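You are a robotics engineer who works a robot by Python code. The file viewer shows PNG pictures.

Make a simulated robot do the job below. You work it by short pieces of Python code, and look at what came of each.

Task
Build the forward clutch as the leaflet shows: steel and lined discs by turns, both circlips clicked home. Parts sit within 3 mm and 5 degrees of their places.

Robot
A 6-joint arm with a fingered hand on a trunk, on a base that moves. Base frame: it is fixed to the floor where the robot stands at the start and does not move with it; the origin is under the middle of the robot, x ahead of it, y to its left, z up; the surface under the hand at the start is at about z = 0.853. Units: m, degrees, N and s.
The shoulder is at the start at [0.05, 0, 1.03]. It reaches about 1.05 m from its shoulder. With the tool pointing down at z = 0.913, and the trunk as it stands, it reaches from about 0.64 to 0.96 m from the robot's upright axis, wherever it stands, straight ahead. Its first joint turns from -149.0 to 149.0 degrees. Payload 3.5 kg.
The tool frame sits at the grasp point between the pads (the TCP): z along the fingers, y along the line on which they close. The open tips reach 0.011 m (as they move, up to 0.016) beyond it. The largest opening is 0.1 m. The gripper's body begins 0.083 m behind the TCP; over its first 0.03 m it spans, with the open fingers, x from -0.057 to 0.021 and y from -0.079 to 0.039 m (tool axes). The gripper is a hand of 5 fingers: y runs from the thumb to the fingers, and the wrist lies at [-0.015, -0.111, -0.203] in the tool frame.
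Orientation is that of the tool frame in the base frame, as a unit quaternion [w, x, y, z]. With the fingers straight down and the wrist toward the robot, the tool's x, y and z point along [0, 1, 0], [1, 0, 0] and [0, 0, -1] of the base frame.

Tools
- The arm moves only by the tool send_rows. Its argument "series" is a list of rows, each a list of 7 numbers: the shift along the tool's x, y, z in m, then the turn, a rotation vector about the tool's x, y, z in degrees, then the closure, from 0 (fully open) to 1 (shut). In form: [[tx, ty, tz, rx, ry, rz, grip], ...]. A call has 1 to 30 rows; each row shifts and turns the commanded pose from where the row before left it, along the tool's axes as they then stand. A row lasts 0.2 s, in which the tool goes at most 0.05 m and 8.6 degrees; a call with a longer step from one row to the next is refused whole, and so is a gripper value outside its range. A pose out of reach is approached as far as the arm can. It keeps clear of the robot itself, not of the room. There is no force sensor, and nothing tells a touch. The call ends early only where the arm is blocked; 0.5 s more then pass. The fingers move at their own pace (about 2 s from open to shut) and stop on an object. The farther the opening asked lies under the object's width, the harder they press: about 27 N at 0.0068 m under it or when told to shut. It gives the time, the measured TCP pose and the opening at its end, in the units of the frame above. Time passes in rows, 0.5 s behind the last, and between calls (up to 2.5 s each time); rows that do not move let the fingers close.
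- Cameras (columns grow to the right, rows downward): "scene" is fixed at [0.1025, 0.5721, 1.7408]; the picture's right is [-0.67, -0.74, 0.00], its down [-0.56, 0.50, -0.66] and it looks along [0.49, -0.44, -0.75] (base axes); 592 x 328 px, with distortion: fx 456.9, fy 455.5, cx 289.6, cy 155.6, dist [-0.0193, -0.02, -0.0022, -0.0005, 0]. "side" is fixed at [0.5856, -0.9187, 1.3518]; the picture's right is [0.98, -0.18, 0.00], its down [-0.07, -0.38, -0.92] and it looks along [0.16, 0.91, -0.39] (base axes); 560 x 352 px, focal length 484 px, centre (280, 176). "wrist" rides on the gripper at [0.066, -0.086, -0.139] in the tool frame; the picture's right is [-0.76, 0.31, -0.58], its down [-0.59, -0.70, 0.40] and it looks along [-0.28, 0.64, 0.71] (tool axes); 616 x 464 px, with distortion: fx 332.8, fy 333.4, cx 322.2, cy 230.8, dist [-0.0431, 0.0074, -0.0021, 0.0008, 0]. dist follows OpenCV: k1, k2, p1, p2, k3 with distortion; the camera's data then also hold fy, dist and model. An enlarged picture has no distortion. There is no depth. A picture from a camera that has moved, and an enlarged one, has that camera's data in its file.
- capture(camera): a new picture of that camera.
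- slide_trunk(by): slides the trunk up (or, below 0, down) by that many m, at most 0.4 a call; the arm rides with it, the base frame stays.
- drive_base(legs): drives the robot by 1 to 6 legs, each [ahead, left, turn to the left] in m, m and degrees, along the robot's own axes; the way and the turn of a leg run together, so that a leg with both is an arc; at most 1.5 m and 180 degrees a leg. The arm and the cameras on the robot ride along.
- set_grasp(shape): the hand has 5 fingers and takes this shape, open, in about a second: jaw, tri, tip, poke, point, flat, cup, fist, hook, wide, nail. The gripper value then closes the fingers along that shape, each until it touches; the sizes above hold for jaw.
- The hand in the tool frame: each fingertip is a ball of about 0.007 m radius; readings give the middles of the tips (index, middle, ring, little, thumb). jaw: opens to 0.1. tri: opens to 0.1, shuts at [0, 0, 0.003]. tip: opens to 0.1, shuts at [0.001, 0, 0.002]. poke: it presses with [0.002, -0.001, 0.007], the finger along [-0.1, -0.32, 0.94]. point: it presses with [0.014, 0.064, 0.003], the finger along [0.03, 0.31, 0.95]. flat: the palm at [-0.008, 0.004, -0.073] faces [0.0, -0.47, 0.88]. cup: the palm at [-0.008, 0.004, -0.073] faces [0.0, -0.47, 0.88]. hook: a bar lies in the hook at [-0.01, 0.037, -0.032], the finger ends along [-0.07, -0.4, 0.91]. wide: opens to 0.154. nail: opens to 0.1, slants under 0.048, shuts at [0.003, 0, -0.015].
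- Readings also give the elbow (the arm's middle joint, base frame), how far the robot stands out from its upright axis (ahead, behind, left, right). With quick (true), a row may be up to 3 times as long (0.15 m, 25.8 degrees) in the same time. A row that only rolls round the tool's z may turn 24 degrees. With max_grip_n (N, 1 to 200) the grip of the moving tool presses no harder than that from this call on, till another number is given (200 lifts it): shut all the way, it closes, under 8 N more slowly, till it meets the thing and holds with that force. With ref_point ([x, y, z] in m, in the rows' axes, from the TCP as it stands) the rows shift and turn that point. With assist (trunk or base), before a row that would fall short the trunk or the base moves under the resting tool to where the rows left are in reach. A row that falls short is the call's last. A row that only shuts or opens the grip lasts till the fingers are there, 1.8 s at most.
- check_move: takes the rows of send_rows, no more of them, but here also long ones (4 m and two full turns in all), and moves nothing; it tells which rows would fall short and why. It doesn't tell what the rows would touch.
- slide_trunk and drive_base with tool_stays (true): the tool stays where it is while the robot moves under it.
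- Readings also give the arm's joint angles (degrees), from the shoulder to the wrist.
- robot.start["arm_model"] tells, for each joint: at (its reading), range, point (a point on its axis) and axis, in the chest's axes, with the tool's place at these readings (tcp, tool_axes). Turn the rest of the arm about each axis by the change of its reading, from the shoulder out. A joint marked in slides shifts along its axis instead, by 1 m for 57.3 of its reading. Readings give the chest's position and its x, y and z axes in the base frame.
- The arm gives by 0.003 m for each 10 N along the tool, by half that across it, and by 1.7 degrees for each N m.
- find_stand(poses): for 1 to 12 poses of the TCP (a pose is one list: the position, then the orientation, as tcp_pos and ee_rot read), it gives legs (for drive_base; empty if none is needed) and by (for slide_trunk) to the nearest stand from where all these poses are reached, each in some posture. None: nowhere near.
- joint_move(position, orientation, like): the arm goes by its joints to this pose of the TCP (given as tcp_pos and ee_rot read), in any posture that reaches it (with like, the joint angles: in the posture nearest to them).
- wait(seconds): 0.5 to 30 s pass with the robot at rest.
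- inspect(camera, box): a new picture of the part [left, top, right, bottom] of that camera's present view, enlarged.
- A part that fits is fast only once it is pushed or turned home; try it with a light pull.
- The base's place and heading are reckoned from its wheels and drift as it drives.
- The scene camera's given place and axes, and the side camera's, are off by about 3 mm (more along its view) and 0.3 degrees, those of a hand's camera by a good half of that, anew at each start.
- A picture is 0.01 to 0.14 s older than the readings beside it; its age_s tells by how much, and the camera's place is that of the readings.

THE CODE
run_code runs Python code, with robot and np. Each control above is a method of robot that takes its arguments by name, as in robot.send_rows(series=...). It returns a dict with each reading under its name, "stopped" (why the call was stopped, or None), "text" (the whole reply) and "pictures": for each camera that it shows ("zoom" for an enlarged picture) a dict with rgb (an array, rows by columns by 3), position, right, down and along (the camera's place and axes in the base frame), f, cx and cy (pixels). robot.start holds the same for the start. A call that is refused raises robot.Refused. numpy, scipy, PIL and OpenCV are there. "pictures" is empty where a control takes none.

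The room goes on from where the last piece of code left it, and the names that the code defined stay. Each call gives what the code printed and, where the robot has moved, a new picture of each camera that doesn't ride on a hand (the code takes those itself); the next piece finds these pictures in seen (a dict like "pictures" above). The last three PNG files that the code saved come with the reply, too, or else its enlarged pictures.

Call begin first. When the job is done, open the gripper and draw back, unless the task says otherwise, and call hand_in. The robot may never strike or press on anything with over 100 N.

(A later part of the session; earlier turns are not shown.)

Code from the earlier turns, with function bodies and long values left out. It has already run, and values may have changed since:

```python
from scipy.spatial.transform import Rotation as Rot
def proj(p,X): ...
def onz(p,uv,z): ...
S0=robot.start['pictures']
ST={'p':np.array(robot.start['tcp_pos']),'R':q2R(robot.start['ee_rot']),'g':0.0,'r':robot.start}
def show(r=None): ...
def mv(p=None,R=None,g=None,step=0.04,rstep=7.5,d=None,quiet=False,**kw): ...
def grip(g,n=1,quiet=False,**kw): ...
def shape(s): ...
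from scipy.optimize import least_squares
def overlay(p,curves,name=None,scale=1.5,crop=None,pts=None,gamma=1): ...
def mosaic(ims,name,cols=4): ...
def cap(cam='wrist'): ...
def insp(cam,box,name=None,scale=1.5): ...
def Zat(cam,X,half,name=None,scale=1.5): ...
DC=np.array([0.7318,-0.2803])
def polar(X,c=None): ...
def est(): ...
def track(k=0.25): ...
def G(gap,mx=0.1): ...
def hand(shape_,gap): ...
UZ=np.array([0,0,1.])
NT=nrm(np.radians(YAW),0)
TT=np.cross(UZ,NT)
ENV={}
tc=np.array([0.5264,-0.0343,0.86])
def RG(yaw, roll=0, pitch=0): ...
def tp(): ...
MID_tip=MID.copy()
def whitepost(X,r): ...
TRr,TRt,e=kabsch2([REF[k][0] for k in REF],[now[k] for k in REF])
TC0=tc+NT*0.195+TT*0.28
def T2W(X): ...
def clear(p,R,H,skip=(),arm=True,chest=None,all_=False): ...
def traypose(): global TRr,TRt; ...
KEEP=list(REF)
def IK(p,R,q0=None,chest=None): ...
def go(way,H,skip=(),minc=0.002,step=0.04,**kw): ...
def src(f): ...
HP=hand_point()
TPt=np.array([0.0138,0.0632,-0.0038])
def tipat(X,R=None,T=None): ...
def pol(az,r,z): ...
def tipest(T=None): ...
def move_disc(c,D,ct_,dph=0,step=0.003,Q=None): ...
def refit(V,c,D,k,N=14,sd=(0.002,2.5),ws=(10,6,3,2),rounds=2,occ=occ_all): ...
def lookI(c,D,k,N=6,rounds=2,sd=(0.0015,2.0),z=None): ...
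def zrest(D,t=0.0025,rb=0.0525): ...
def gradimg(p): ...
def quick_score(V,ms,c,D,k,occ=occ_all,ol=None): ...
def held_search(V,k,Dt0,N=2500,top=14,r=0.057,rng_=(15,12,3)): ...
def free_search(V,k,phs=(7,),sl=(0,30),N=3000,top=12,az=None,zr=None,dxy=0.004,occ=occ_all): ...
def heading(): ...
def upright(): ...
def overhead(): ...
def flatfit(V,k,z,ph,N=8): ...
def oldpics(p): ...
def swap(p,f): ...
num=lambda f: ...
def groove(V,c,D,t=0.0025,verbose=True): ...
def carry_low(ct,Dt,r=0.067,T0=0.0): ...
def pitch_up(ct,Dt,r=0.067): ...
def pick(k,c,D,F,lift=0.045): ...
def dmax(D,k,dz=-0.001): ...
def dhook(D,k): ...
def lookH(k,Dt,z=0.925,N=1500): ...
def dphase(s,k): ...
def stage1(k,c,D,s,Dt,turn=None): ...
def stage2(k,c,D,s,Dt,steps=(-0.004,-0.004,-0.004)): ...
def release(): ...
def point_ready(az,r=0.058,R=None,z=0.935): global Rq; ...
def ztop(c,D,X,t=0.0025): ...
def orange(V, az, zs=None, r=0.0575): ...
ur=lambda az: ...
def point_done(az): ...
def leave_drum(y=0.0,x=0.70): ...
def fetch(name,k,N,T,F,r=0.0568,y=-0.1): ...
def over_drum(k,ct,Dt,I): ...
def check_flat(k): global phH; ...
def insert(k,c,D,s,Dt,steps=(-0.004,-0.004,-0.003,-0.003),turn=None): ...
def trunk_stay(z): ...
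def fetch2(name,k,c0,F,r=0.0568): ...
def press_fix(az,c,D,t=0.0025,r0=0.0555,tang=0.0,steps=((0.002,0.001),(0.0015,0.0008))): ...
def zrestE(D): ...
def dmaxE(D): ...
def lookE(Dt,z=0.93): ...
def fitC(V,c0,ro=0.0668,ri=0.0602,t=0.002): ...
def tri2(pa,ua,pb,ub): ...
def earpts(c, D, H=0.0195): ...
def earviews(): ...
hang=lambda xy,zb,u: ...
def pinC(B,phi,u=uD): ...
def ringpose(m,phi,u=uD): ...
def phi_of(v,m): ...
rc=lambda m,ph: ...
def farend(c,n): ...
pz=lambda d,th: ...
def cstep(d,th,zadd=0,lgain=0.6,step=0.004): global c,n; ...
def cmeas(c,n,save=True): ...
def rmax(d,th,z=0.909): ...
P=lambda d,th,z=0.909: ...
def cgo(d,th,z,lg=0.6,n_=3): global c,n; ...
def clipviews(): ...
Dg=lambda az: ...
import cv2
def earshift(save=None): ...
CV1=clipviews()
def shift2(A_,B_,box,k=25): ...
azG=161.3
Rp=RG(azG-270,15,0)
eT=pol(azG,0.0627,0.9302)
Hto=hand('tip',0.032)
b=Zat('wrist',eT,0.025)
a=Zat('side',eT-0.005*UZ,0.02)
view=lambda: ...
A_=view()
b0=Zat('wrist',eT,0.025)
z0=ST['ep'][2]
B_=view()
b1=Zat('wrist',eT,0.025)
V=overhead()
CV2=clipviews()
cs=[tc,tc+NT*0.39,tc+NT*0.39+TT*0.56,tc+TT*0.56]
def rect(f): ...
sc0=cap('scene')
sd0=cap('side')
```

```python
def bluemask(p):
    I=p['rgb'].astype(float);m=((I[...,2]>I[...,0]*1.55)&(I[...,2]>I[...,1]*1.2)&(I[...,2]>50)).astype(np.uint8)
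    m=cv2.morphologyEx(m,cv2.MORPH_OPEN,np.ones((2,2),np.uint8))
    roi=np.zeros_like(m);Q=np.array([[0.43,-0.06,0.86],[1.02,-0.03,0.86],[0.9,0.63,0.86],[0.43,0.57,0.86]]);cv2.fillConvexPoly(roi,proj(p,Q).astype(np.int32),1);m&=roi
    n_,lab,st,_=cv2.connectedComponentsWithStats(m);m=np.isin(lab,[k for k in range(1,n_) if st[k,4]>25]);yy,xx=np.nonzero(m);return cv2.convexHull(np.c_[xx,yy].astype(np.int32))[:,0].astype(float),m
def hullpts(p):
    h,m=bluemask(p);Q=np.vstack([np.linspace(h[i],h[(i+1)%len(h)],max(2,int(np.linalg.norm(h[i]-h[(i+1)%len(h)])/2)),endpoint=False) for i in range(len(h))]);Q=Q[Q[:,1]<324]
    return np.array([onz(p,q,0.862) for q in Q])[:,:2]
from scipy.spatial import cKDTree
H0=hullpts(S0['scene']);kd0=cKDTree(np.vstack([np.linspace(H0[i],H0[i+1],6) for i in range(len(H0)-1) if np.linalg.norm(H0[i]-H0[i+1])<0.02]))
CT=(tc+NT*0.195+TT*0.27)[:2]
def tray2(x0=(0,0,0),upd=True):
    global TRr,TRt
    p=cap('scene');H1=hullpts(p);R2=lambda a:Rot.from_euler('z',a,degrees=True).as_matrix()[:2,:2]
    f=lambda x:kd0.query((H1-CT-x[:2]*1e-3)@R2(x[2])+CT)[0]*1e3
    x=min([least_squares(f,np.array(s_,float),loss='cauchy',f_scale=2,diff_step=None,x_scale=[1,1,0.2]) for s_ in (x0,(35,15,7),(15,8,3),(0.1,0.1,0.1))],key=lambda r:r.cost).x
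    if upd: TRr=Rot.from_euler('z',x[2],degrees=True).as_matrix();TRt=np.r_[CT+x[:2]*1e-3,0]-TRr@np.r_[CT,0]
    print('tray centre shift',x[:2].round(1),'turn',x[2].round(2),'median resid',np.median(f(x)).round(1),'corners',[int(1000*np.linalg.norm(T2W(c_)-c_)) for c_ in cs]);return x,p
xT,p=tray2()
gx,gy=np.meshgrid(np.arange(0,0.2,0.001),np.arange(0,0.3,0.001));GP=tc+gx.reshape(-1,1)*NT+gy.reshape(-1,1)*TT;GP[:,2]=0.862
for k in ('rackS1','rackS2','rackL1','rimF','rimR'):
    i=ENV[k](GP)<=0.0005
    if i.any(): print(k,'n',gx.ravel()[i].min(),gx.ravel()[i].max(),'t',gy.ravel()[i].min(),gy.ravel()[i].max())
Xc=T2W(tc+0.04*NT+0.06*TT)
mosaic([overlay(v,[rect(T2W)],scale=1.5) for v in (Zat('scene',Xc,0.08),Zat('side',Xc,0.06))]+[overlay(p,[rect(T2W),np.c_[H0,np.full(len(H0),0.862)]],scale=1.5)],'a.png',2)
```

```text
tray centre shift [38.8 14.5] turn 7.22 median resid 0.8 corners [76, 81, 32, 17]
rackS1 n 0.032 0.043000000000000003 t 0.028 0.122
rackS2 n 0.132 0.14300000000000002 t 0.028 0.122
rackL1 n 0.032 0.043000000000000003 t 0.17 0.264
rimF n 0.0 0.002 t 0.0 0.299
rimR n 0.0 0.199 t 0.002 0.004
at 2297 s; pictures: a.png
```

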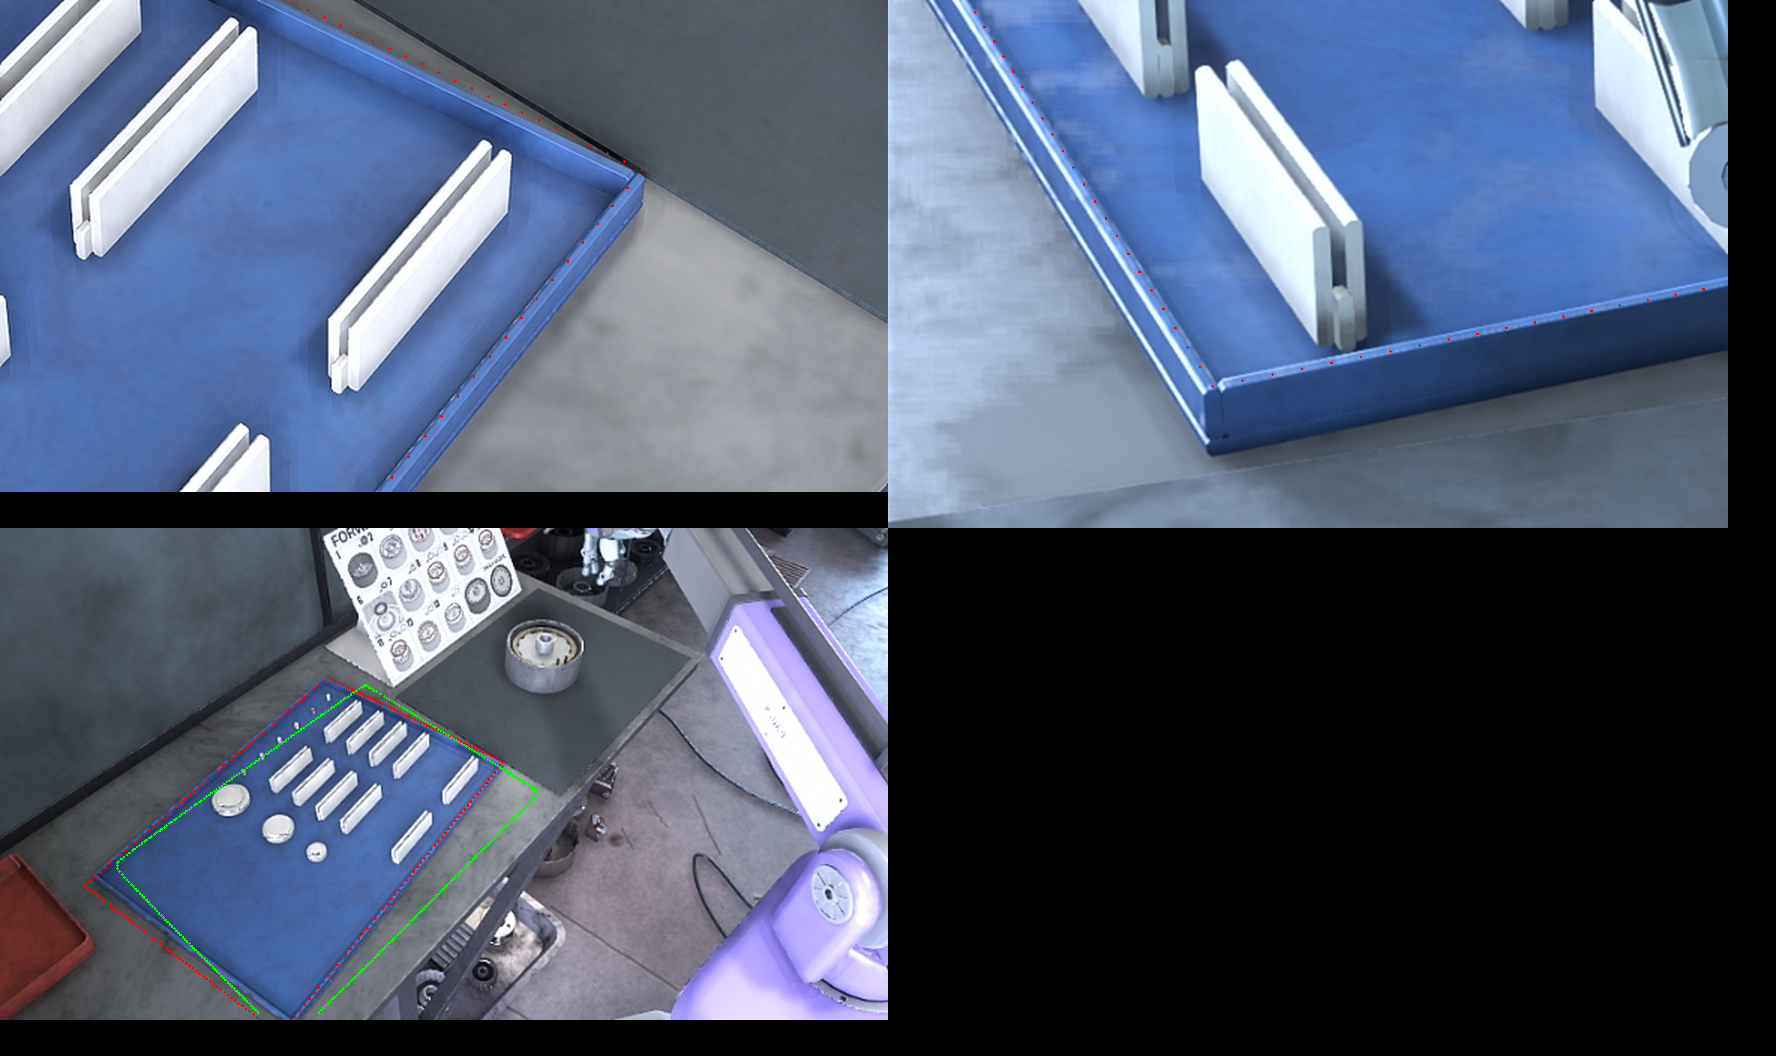

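```python
for zz in np.arange(0.86,0.90,0.002):
    if ENV['rackS2'](np.array([np.r_[(tc+0.141*NT+0.075*TT)[:2],zz]]))[0]>0.0005: print('rack top',round(zz-0.002,3));break
for k in ('rackS3','rackS4','rackE'):
    g=tc+np.outer(np.arange(0,0.39,0.001),NT)+0.075*TT;g[:,2]=0.862;i=np.nonzero(ENV[k](g)<=0.0005)[0];print(k,i.min() if len(i) else None,i.max() if len(i) else None)
Xo=np.r_[(tc+0.150*NT+0.075*TT)[:2],0.872];Xn=T2W(Xo);print(Xo,Xn,np.linalg.norm(Xn-Xo))
for pit in (-20,-10,-28):
    R_=RG(8,0,pit);p,_=tipat(T2W(Xo+0.008*NT),R_);print(pit,clear(p,R_,HP,all_=True),IK(p,R_,ST['r']['joint angles']),IK(tipat(Xo,R_)[0],R_,ST['r']['joint angles']))
```

```text
rack top 0.884
rackS3 232 243
rackS4 282 293
rackE 180 195
[0.6669 0.0572 0.872 ] [0.7309 0.0704 0.872 ] 0.06528293946285442
-20 [(0.0065, 'rackS2', (12, 57, -17)), (0.0099, 'table', (13, 63, -4)), (0.0155, 'rackE', (13, 63, -4)), (0.0426, 'chockS2', (13, 63, -4))] (array([ -3. ,  83.5,   0. ,   7. ,   1.6, -66.6,  -5.5]), True) (array([ -1.7,  82.6,   0. ,   2.9,   2. , -65.7,  -6.8]), True)
-10 [(0.0039, 'rackS2', (13, 57, -18)), (0.0098, 'table', (14, 63, -4)), (0.0155, 'rackE', (14, 63, -4)), (0.04, 'chockS2', (-11, 22, -33))] (array([ -2.6,  81. ,   0. ,   4.8,   3. , -54.1,  -6.6]), True) (array([ -1.2,  79.6,   0. ,   0.8,   3.8, -52.9,  -8.4]), True)
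-28 [(0.0071, 'rackS2', (13, 63, -4)), (0.0099, 'table', (13, 63, -4)), (0.0135, 'rackE', (12, 56, -25)), (0.0426, 'chockS2', (13, 63, -4))] (array([ -3.2,  84.8,   0. ,   9. ,   0.7, -75.9,  -4.9]), True) (array([ -2.1,  84.2,   0. ,   4.8,   0.9, -75.2,  -6.1]), True)
at 2297 s; pictures: none, as the robot has not moved
```

```python
ENV.pop('Cflat',None);ENV.pop('earsflat',None)
shape('point');grip(1,2,quiet=True,max_grip_n=200);tp()
Rq=RG(8,0,-23);Xo=np.r_[(tc+0.150*NT+0.075*TT)[:2],0.874];X1=T2W(Xo+0.010*NT)
go([(tipat(np.r_[0.74,-0.2,1.03])[0],RG(-10,0,-15)),(tipat(np.r_[X1[:2],0.97])[0],Rq),(tipat(np.r_[X1[:2],0.90])[0],Rq)],HP,minc=0.004,step=0.03);track()
go([(tipat(X1)[0],Rq)],HP,minc=0.004,step=0.008);e=tipest();print(e,X1)
mosaic([overlay(v,[],scale=1.5,pts=e[None]) for v in (Zat('side',X1,0.04),Zat('wrist',X1,0.06))],'a.png',2)
```

```text
2299.2 gap 0.0 idx [12.9 63.5 -3.3] thumb [ 18.2  29.7 -24. ] mid [-10.3 -18.8 -45.1]
path clearance (0.0148, 'rackS2', (14, 63, -4), array([0.683, 0.051, 0.921])) IK bad [] 0 end q [ -3.1  86.7   0.    7.7   1.2 -72.7  -5.1]
path clearance (0.0091, 'rackS2', (13, 63, -4), array([0.683, 0.051, 0.908])) IK bad [] 0 end q [ -3.   84.3   0.    7.8   1.3 -70.4  -5.3]
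[0.7396 0.0726 0.8729] [0.7406 0.0728 0.874 ]
at 2306 s; pictures: scene, side, a.png
```

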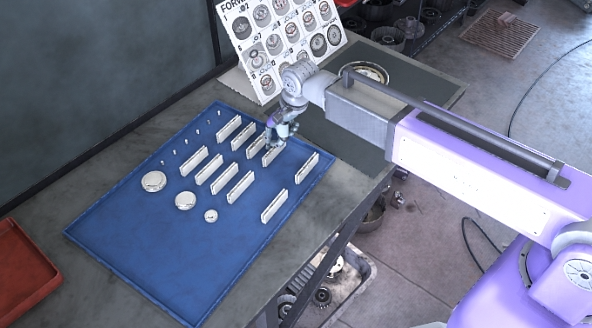

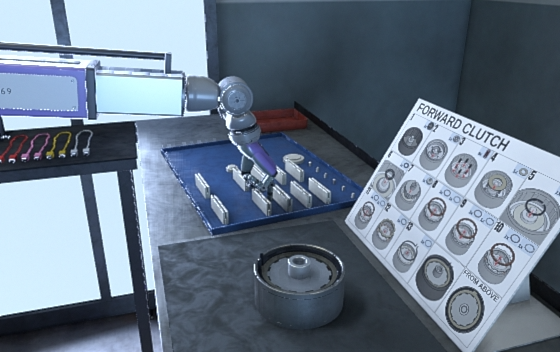

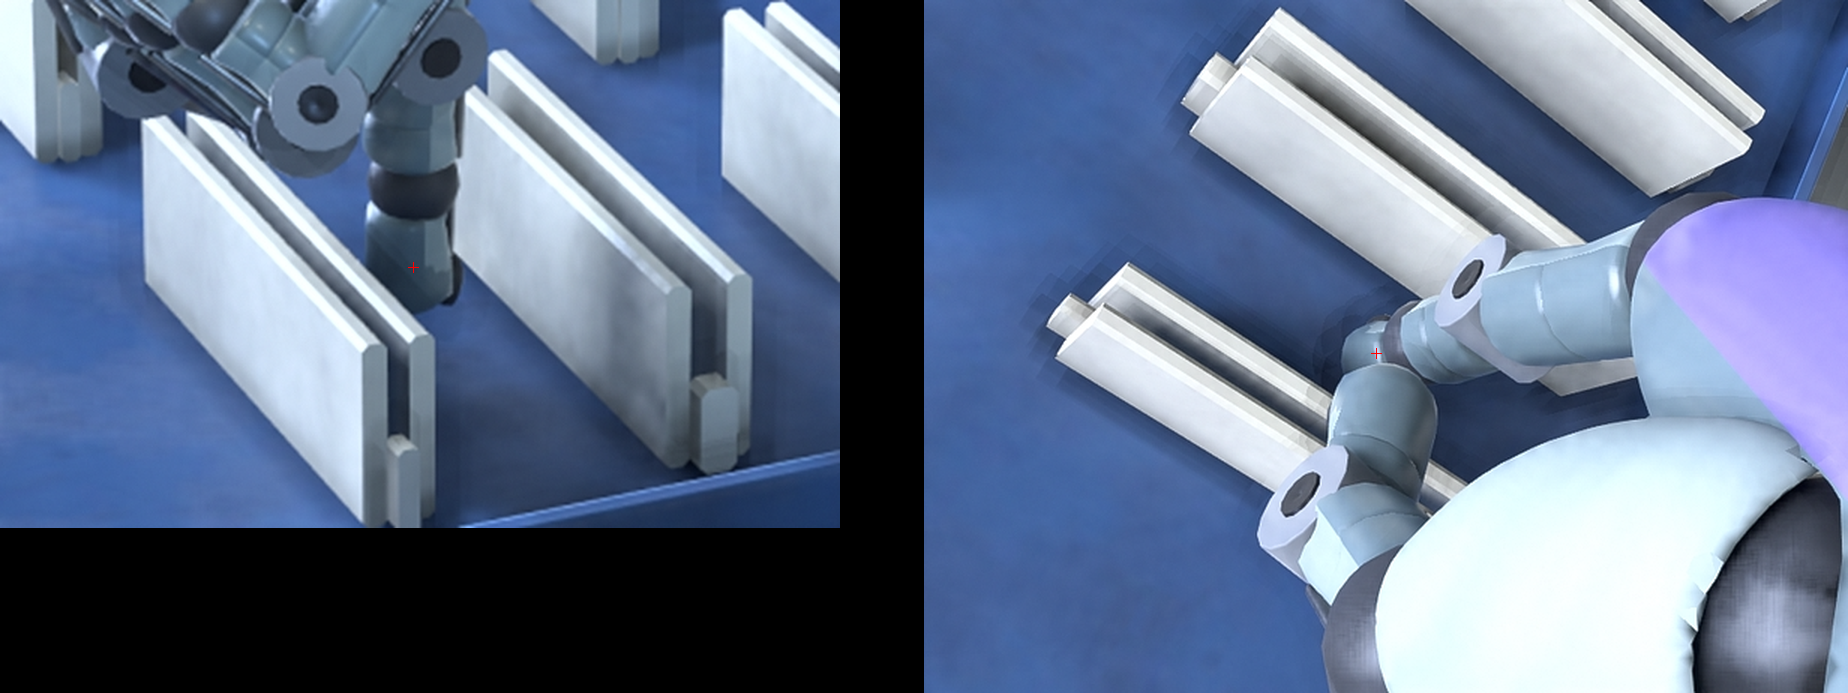

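```python
Xn=T2W(Xo)
mv(tipat(Xn)[0],Rq,step=0.003,quiet=True)
mv(tipat(Xn+0.5*(Xo-Xn))[0],Rq,step=0.003,quiet=True);tp();print(tipest(),ST['p']+ST['R']@TPt)
xT,p=tray2(xT/2)
mosaic([overlay(p,[rect(T2W),rect(lambda x:x)],scale=1.5),overlay(Zat('side',T2W(tc+0.12*NT+0.03*TT),0.09),[],scale=1.5)],'a.png',2)
```

```text
2309.4 gap 0.0 idx [14.  62.1 -3.1] thumb [ 18.2  29.7 -24. ] mid [-10.3 -18.8 -45.1]
[0.7017 0.0641 0.8731] [0.6989 0.0638 0.874 ]
tray centre shift [19.3 10.7] turn 4.19 median resid 0.5 corners [40, 46, 21, 6]
at 2309 s; pictures: scene, side, a.png
```

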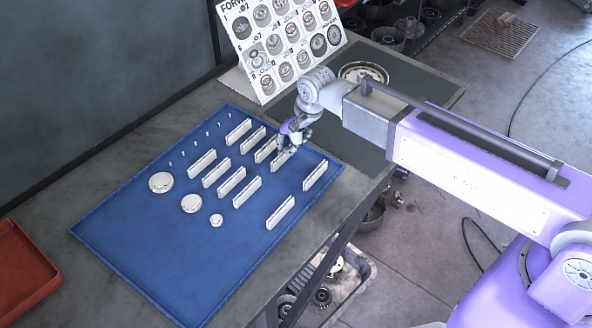

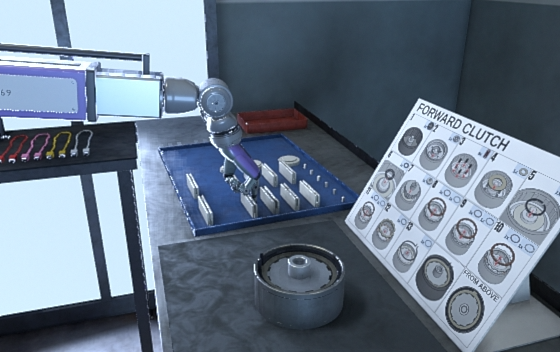

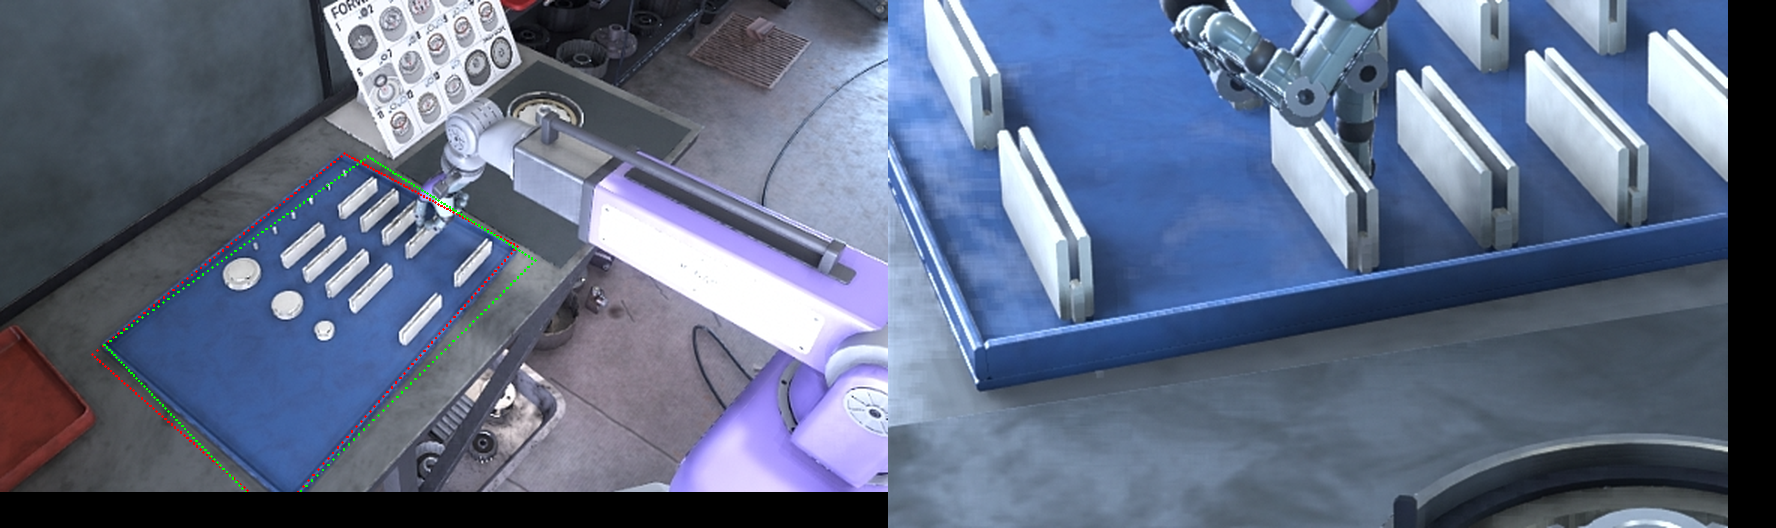

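```python
rem=Xo-T2W(Xo);print(rem)
mv(d=rem,step=0.003,quiet=True);xT,p=tray2((0.1,0.1,0.1))
mv(d=0.007*NT,step=0.003,quiet=True);mv(d=[0,0,0.03],step=0.008,quiet=True);mv(np.r_[ST['p'][:2],1.03],quiet=True)
xT,p=tray2((0.1,0.1,0.1))
mosaic([overlay(p,[rect(T2W),rect(lambda x:x)],scale=1.5),overlay(Zat('side',T2W(tc+0.12*NT+0.03*TT),0.09),[],scale=1.5)],'a.png',2)
```

```text
[-0.0339 -0.0096  0.    ]
tray centre shift [-4.1  0.5] turn 0.29 median resid 0.4 corners [2, 3, 5, 5]
tray centre shift [-5.4  0.6] turn 0.01 median resid 0.4 corners [5, 5, 5, 5]
at 2316 s; pictures: scene, side, a.png
```

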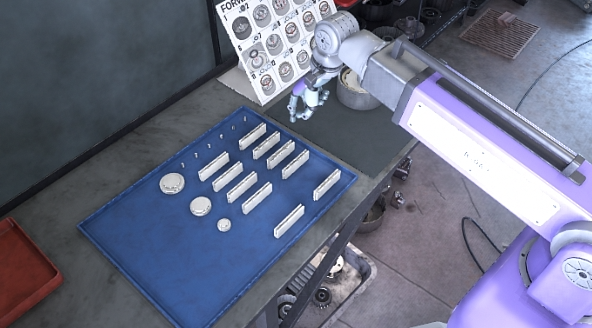

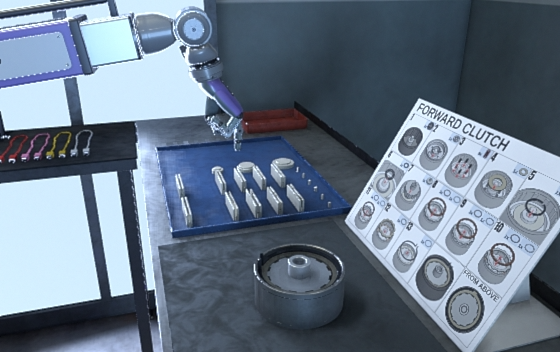

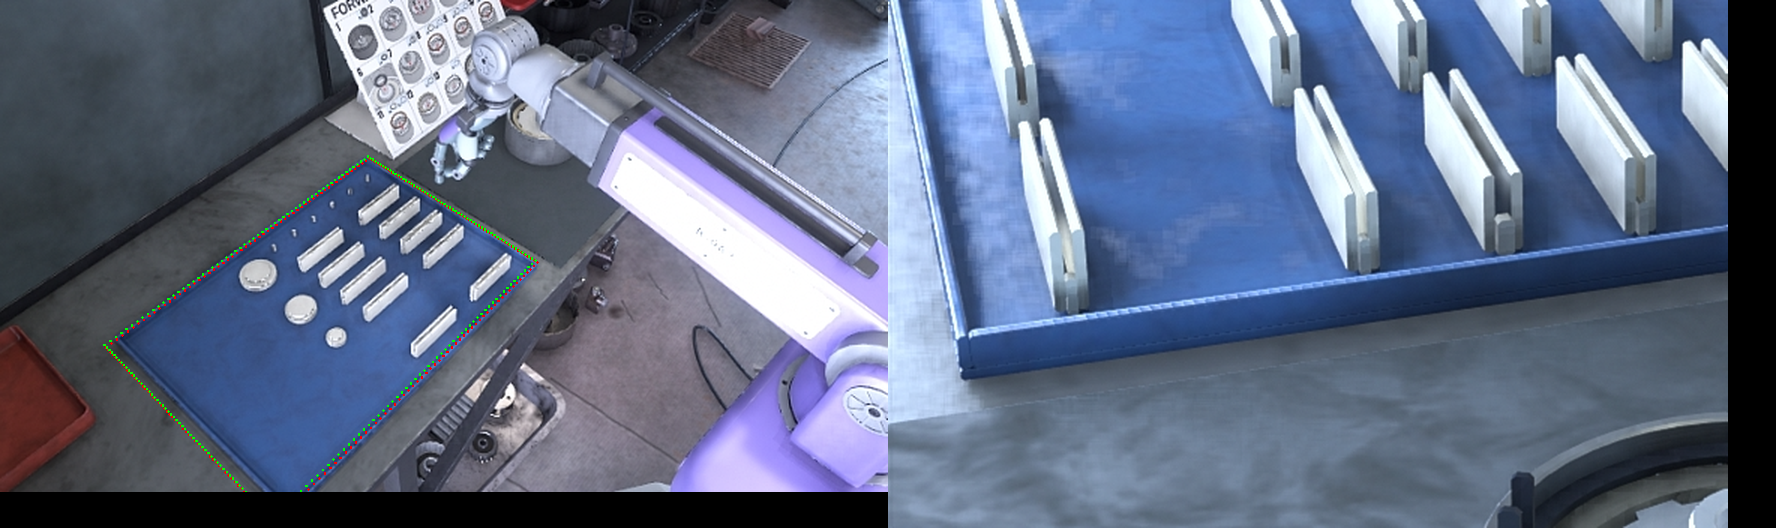

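```python
mv(np.array([0.66,0.08,1.12]),RG(8,0,0),quiet=True);shape('jaw');grip(0,2,quiet=True,max_grip_n=200);robot.wait(seconds=2);tp();show()
CV3=clipviews();print(shift2(CV1[0],CV3[0],(250,28,325,85)))
fin=[Zat('side',np.r_[DC,0.895],0.06),insp('side',[405,245,505,335]),V[1],insp('side',[345,90,560,352])]
mosaic([overlay(v,[],scale=1.45,gamma=0.8) for v in fin],'a.png',2)
```

```text
2318.3 gap 0.0992 idx [ 5.7 55.2  0.7] thumb [  0.8 -58.3   2.6] mid [-11.8  56.3   3.8]
t 2318.3 tcp [0.6578 0.0763 1.1196] err mm [-2.2 -3.7 -0.4] rot err [-0.1  0.1  0.1] gap 0.0992 J [-5.2, 105.2, 0.0, 2.3, 1.7, -68.2, -3.0] stopped None
(array([-0.9329, -0.5011]), np.float32(0.88170916))
at 2320 s; pictures: scene, side, a.png
```

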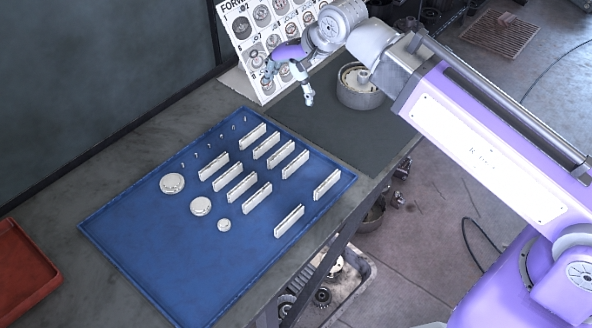

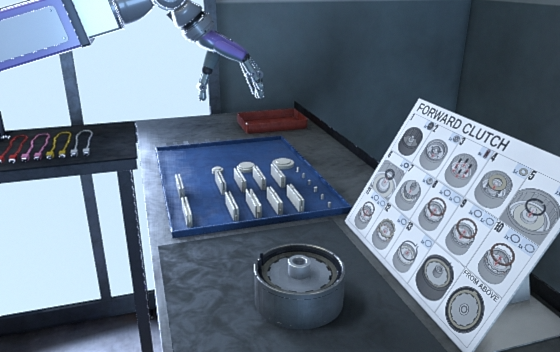

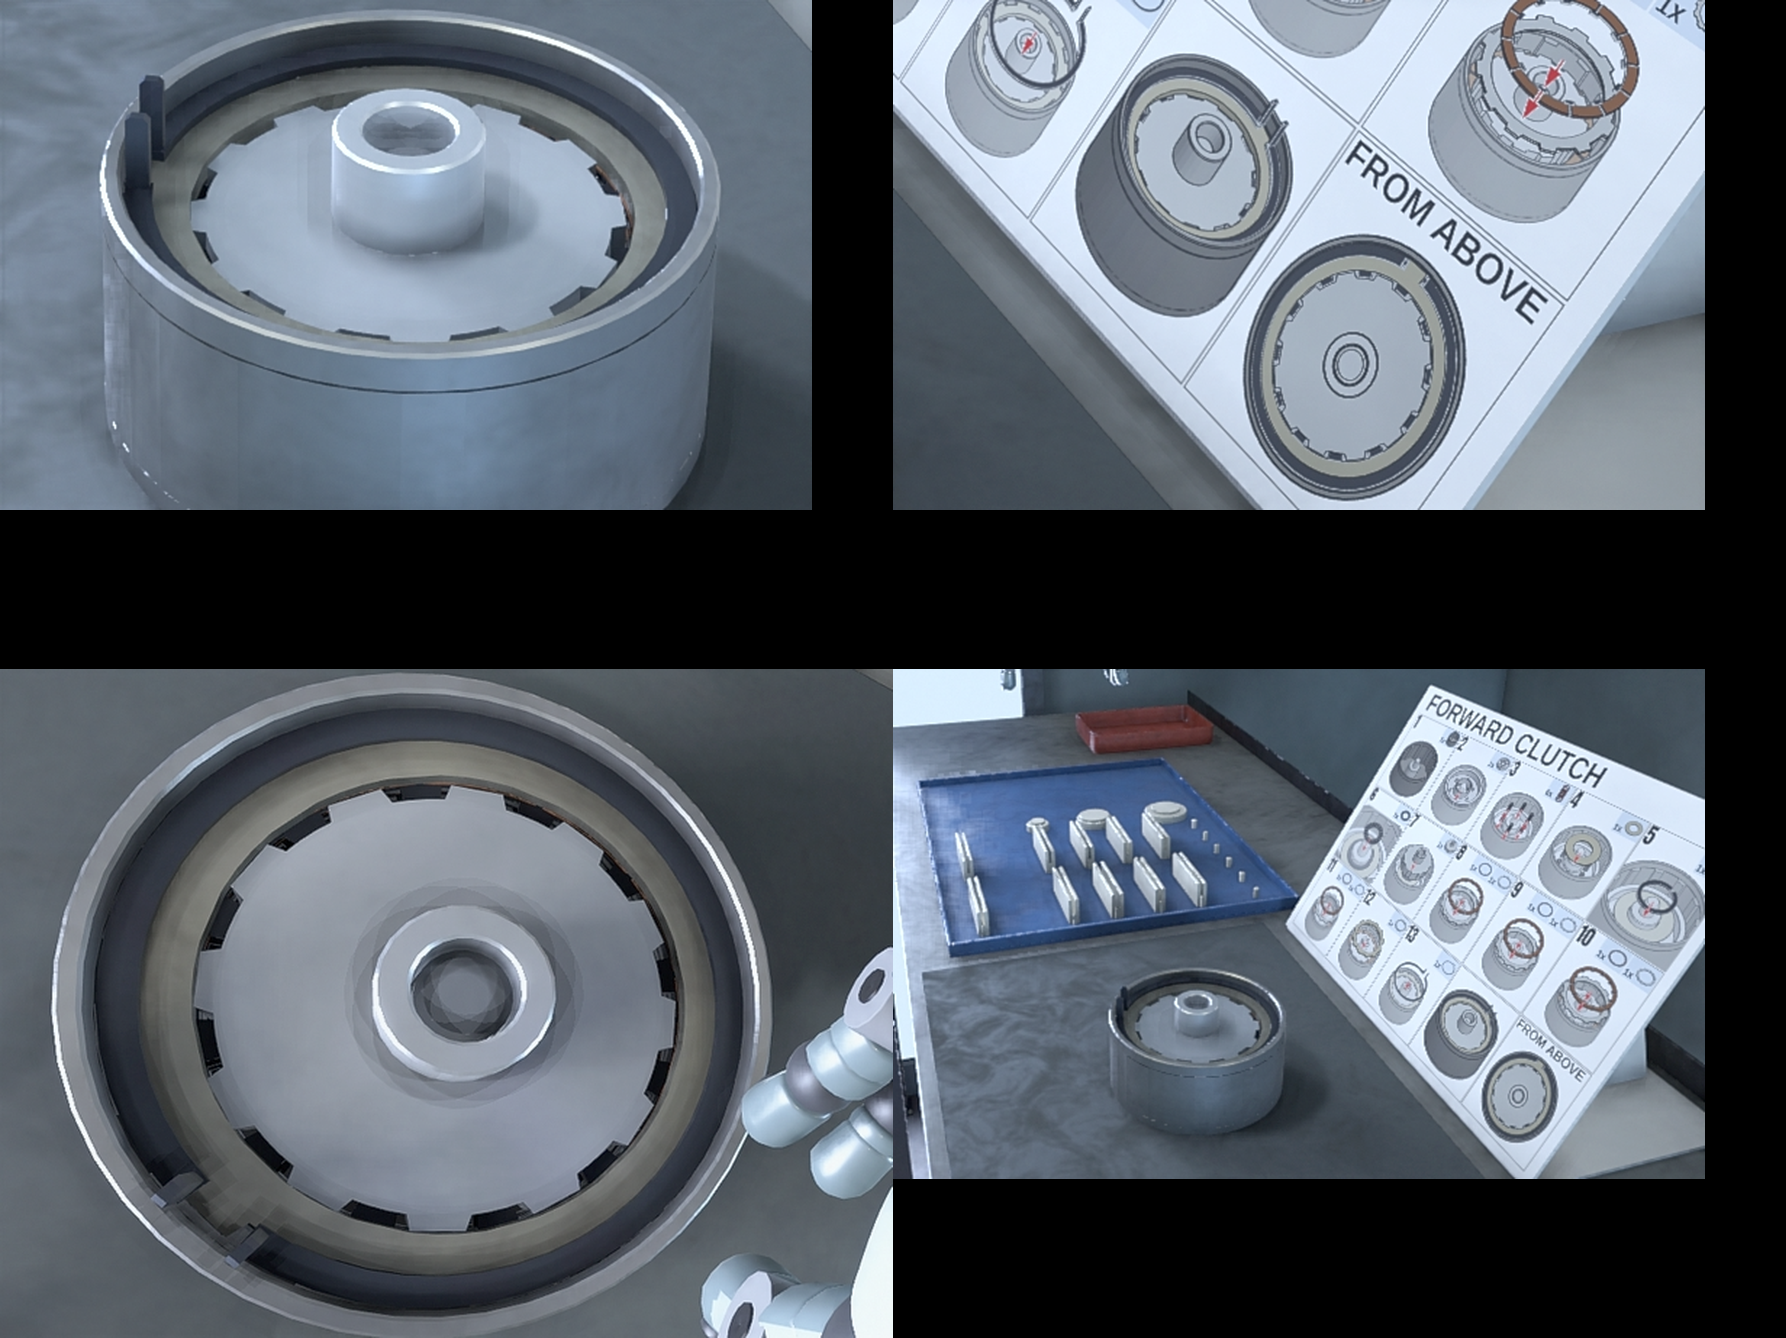

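Request:
hand_in()

```text
Handed in.
```

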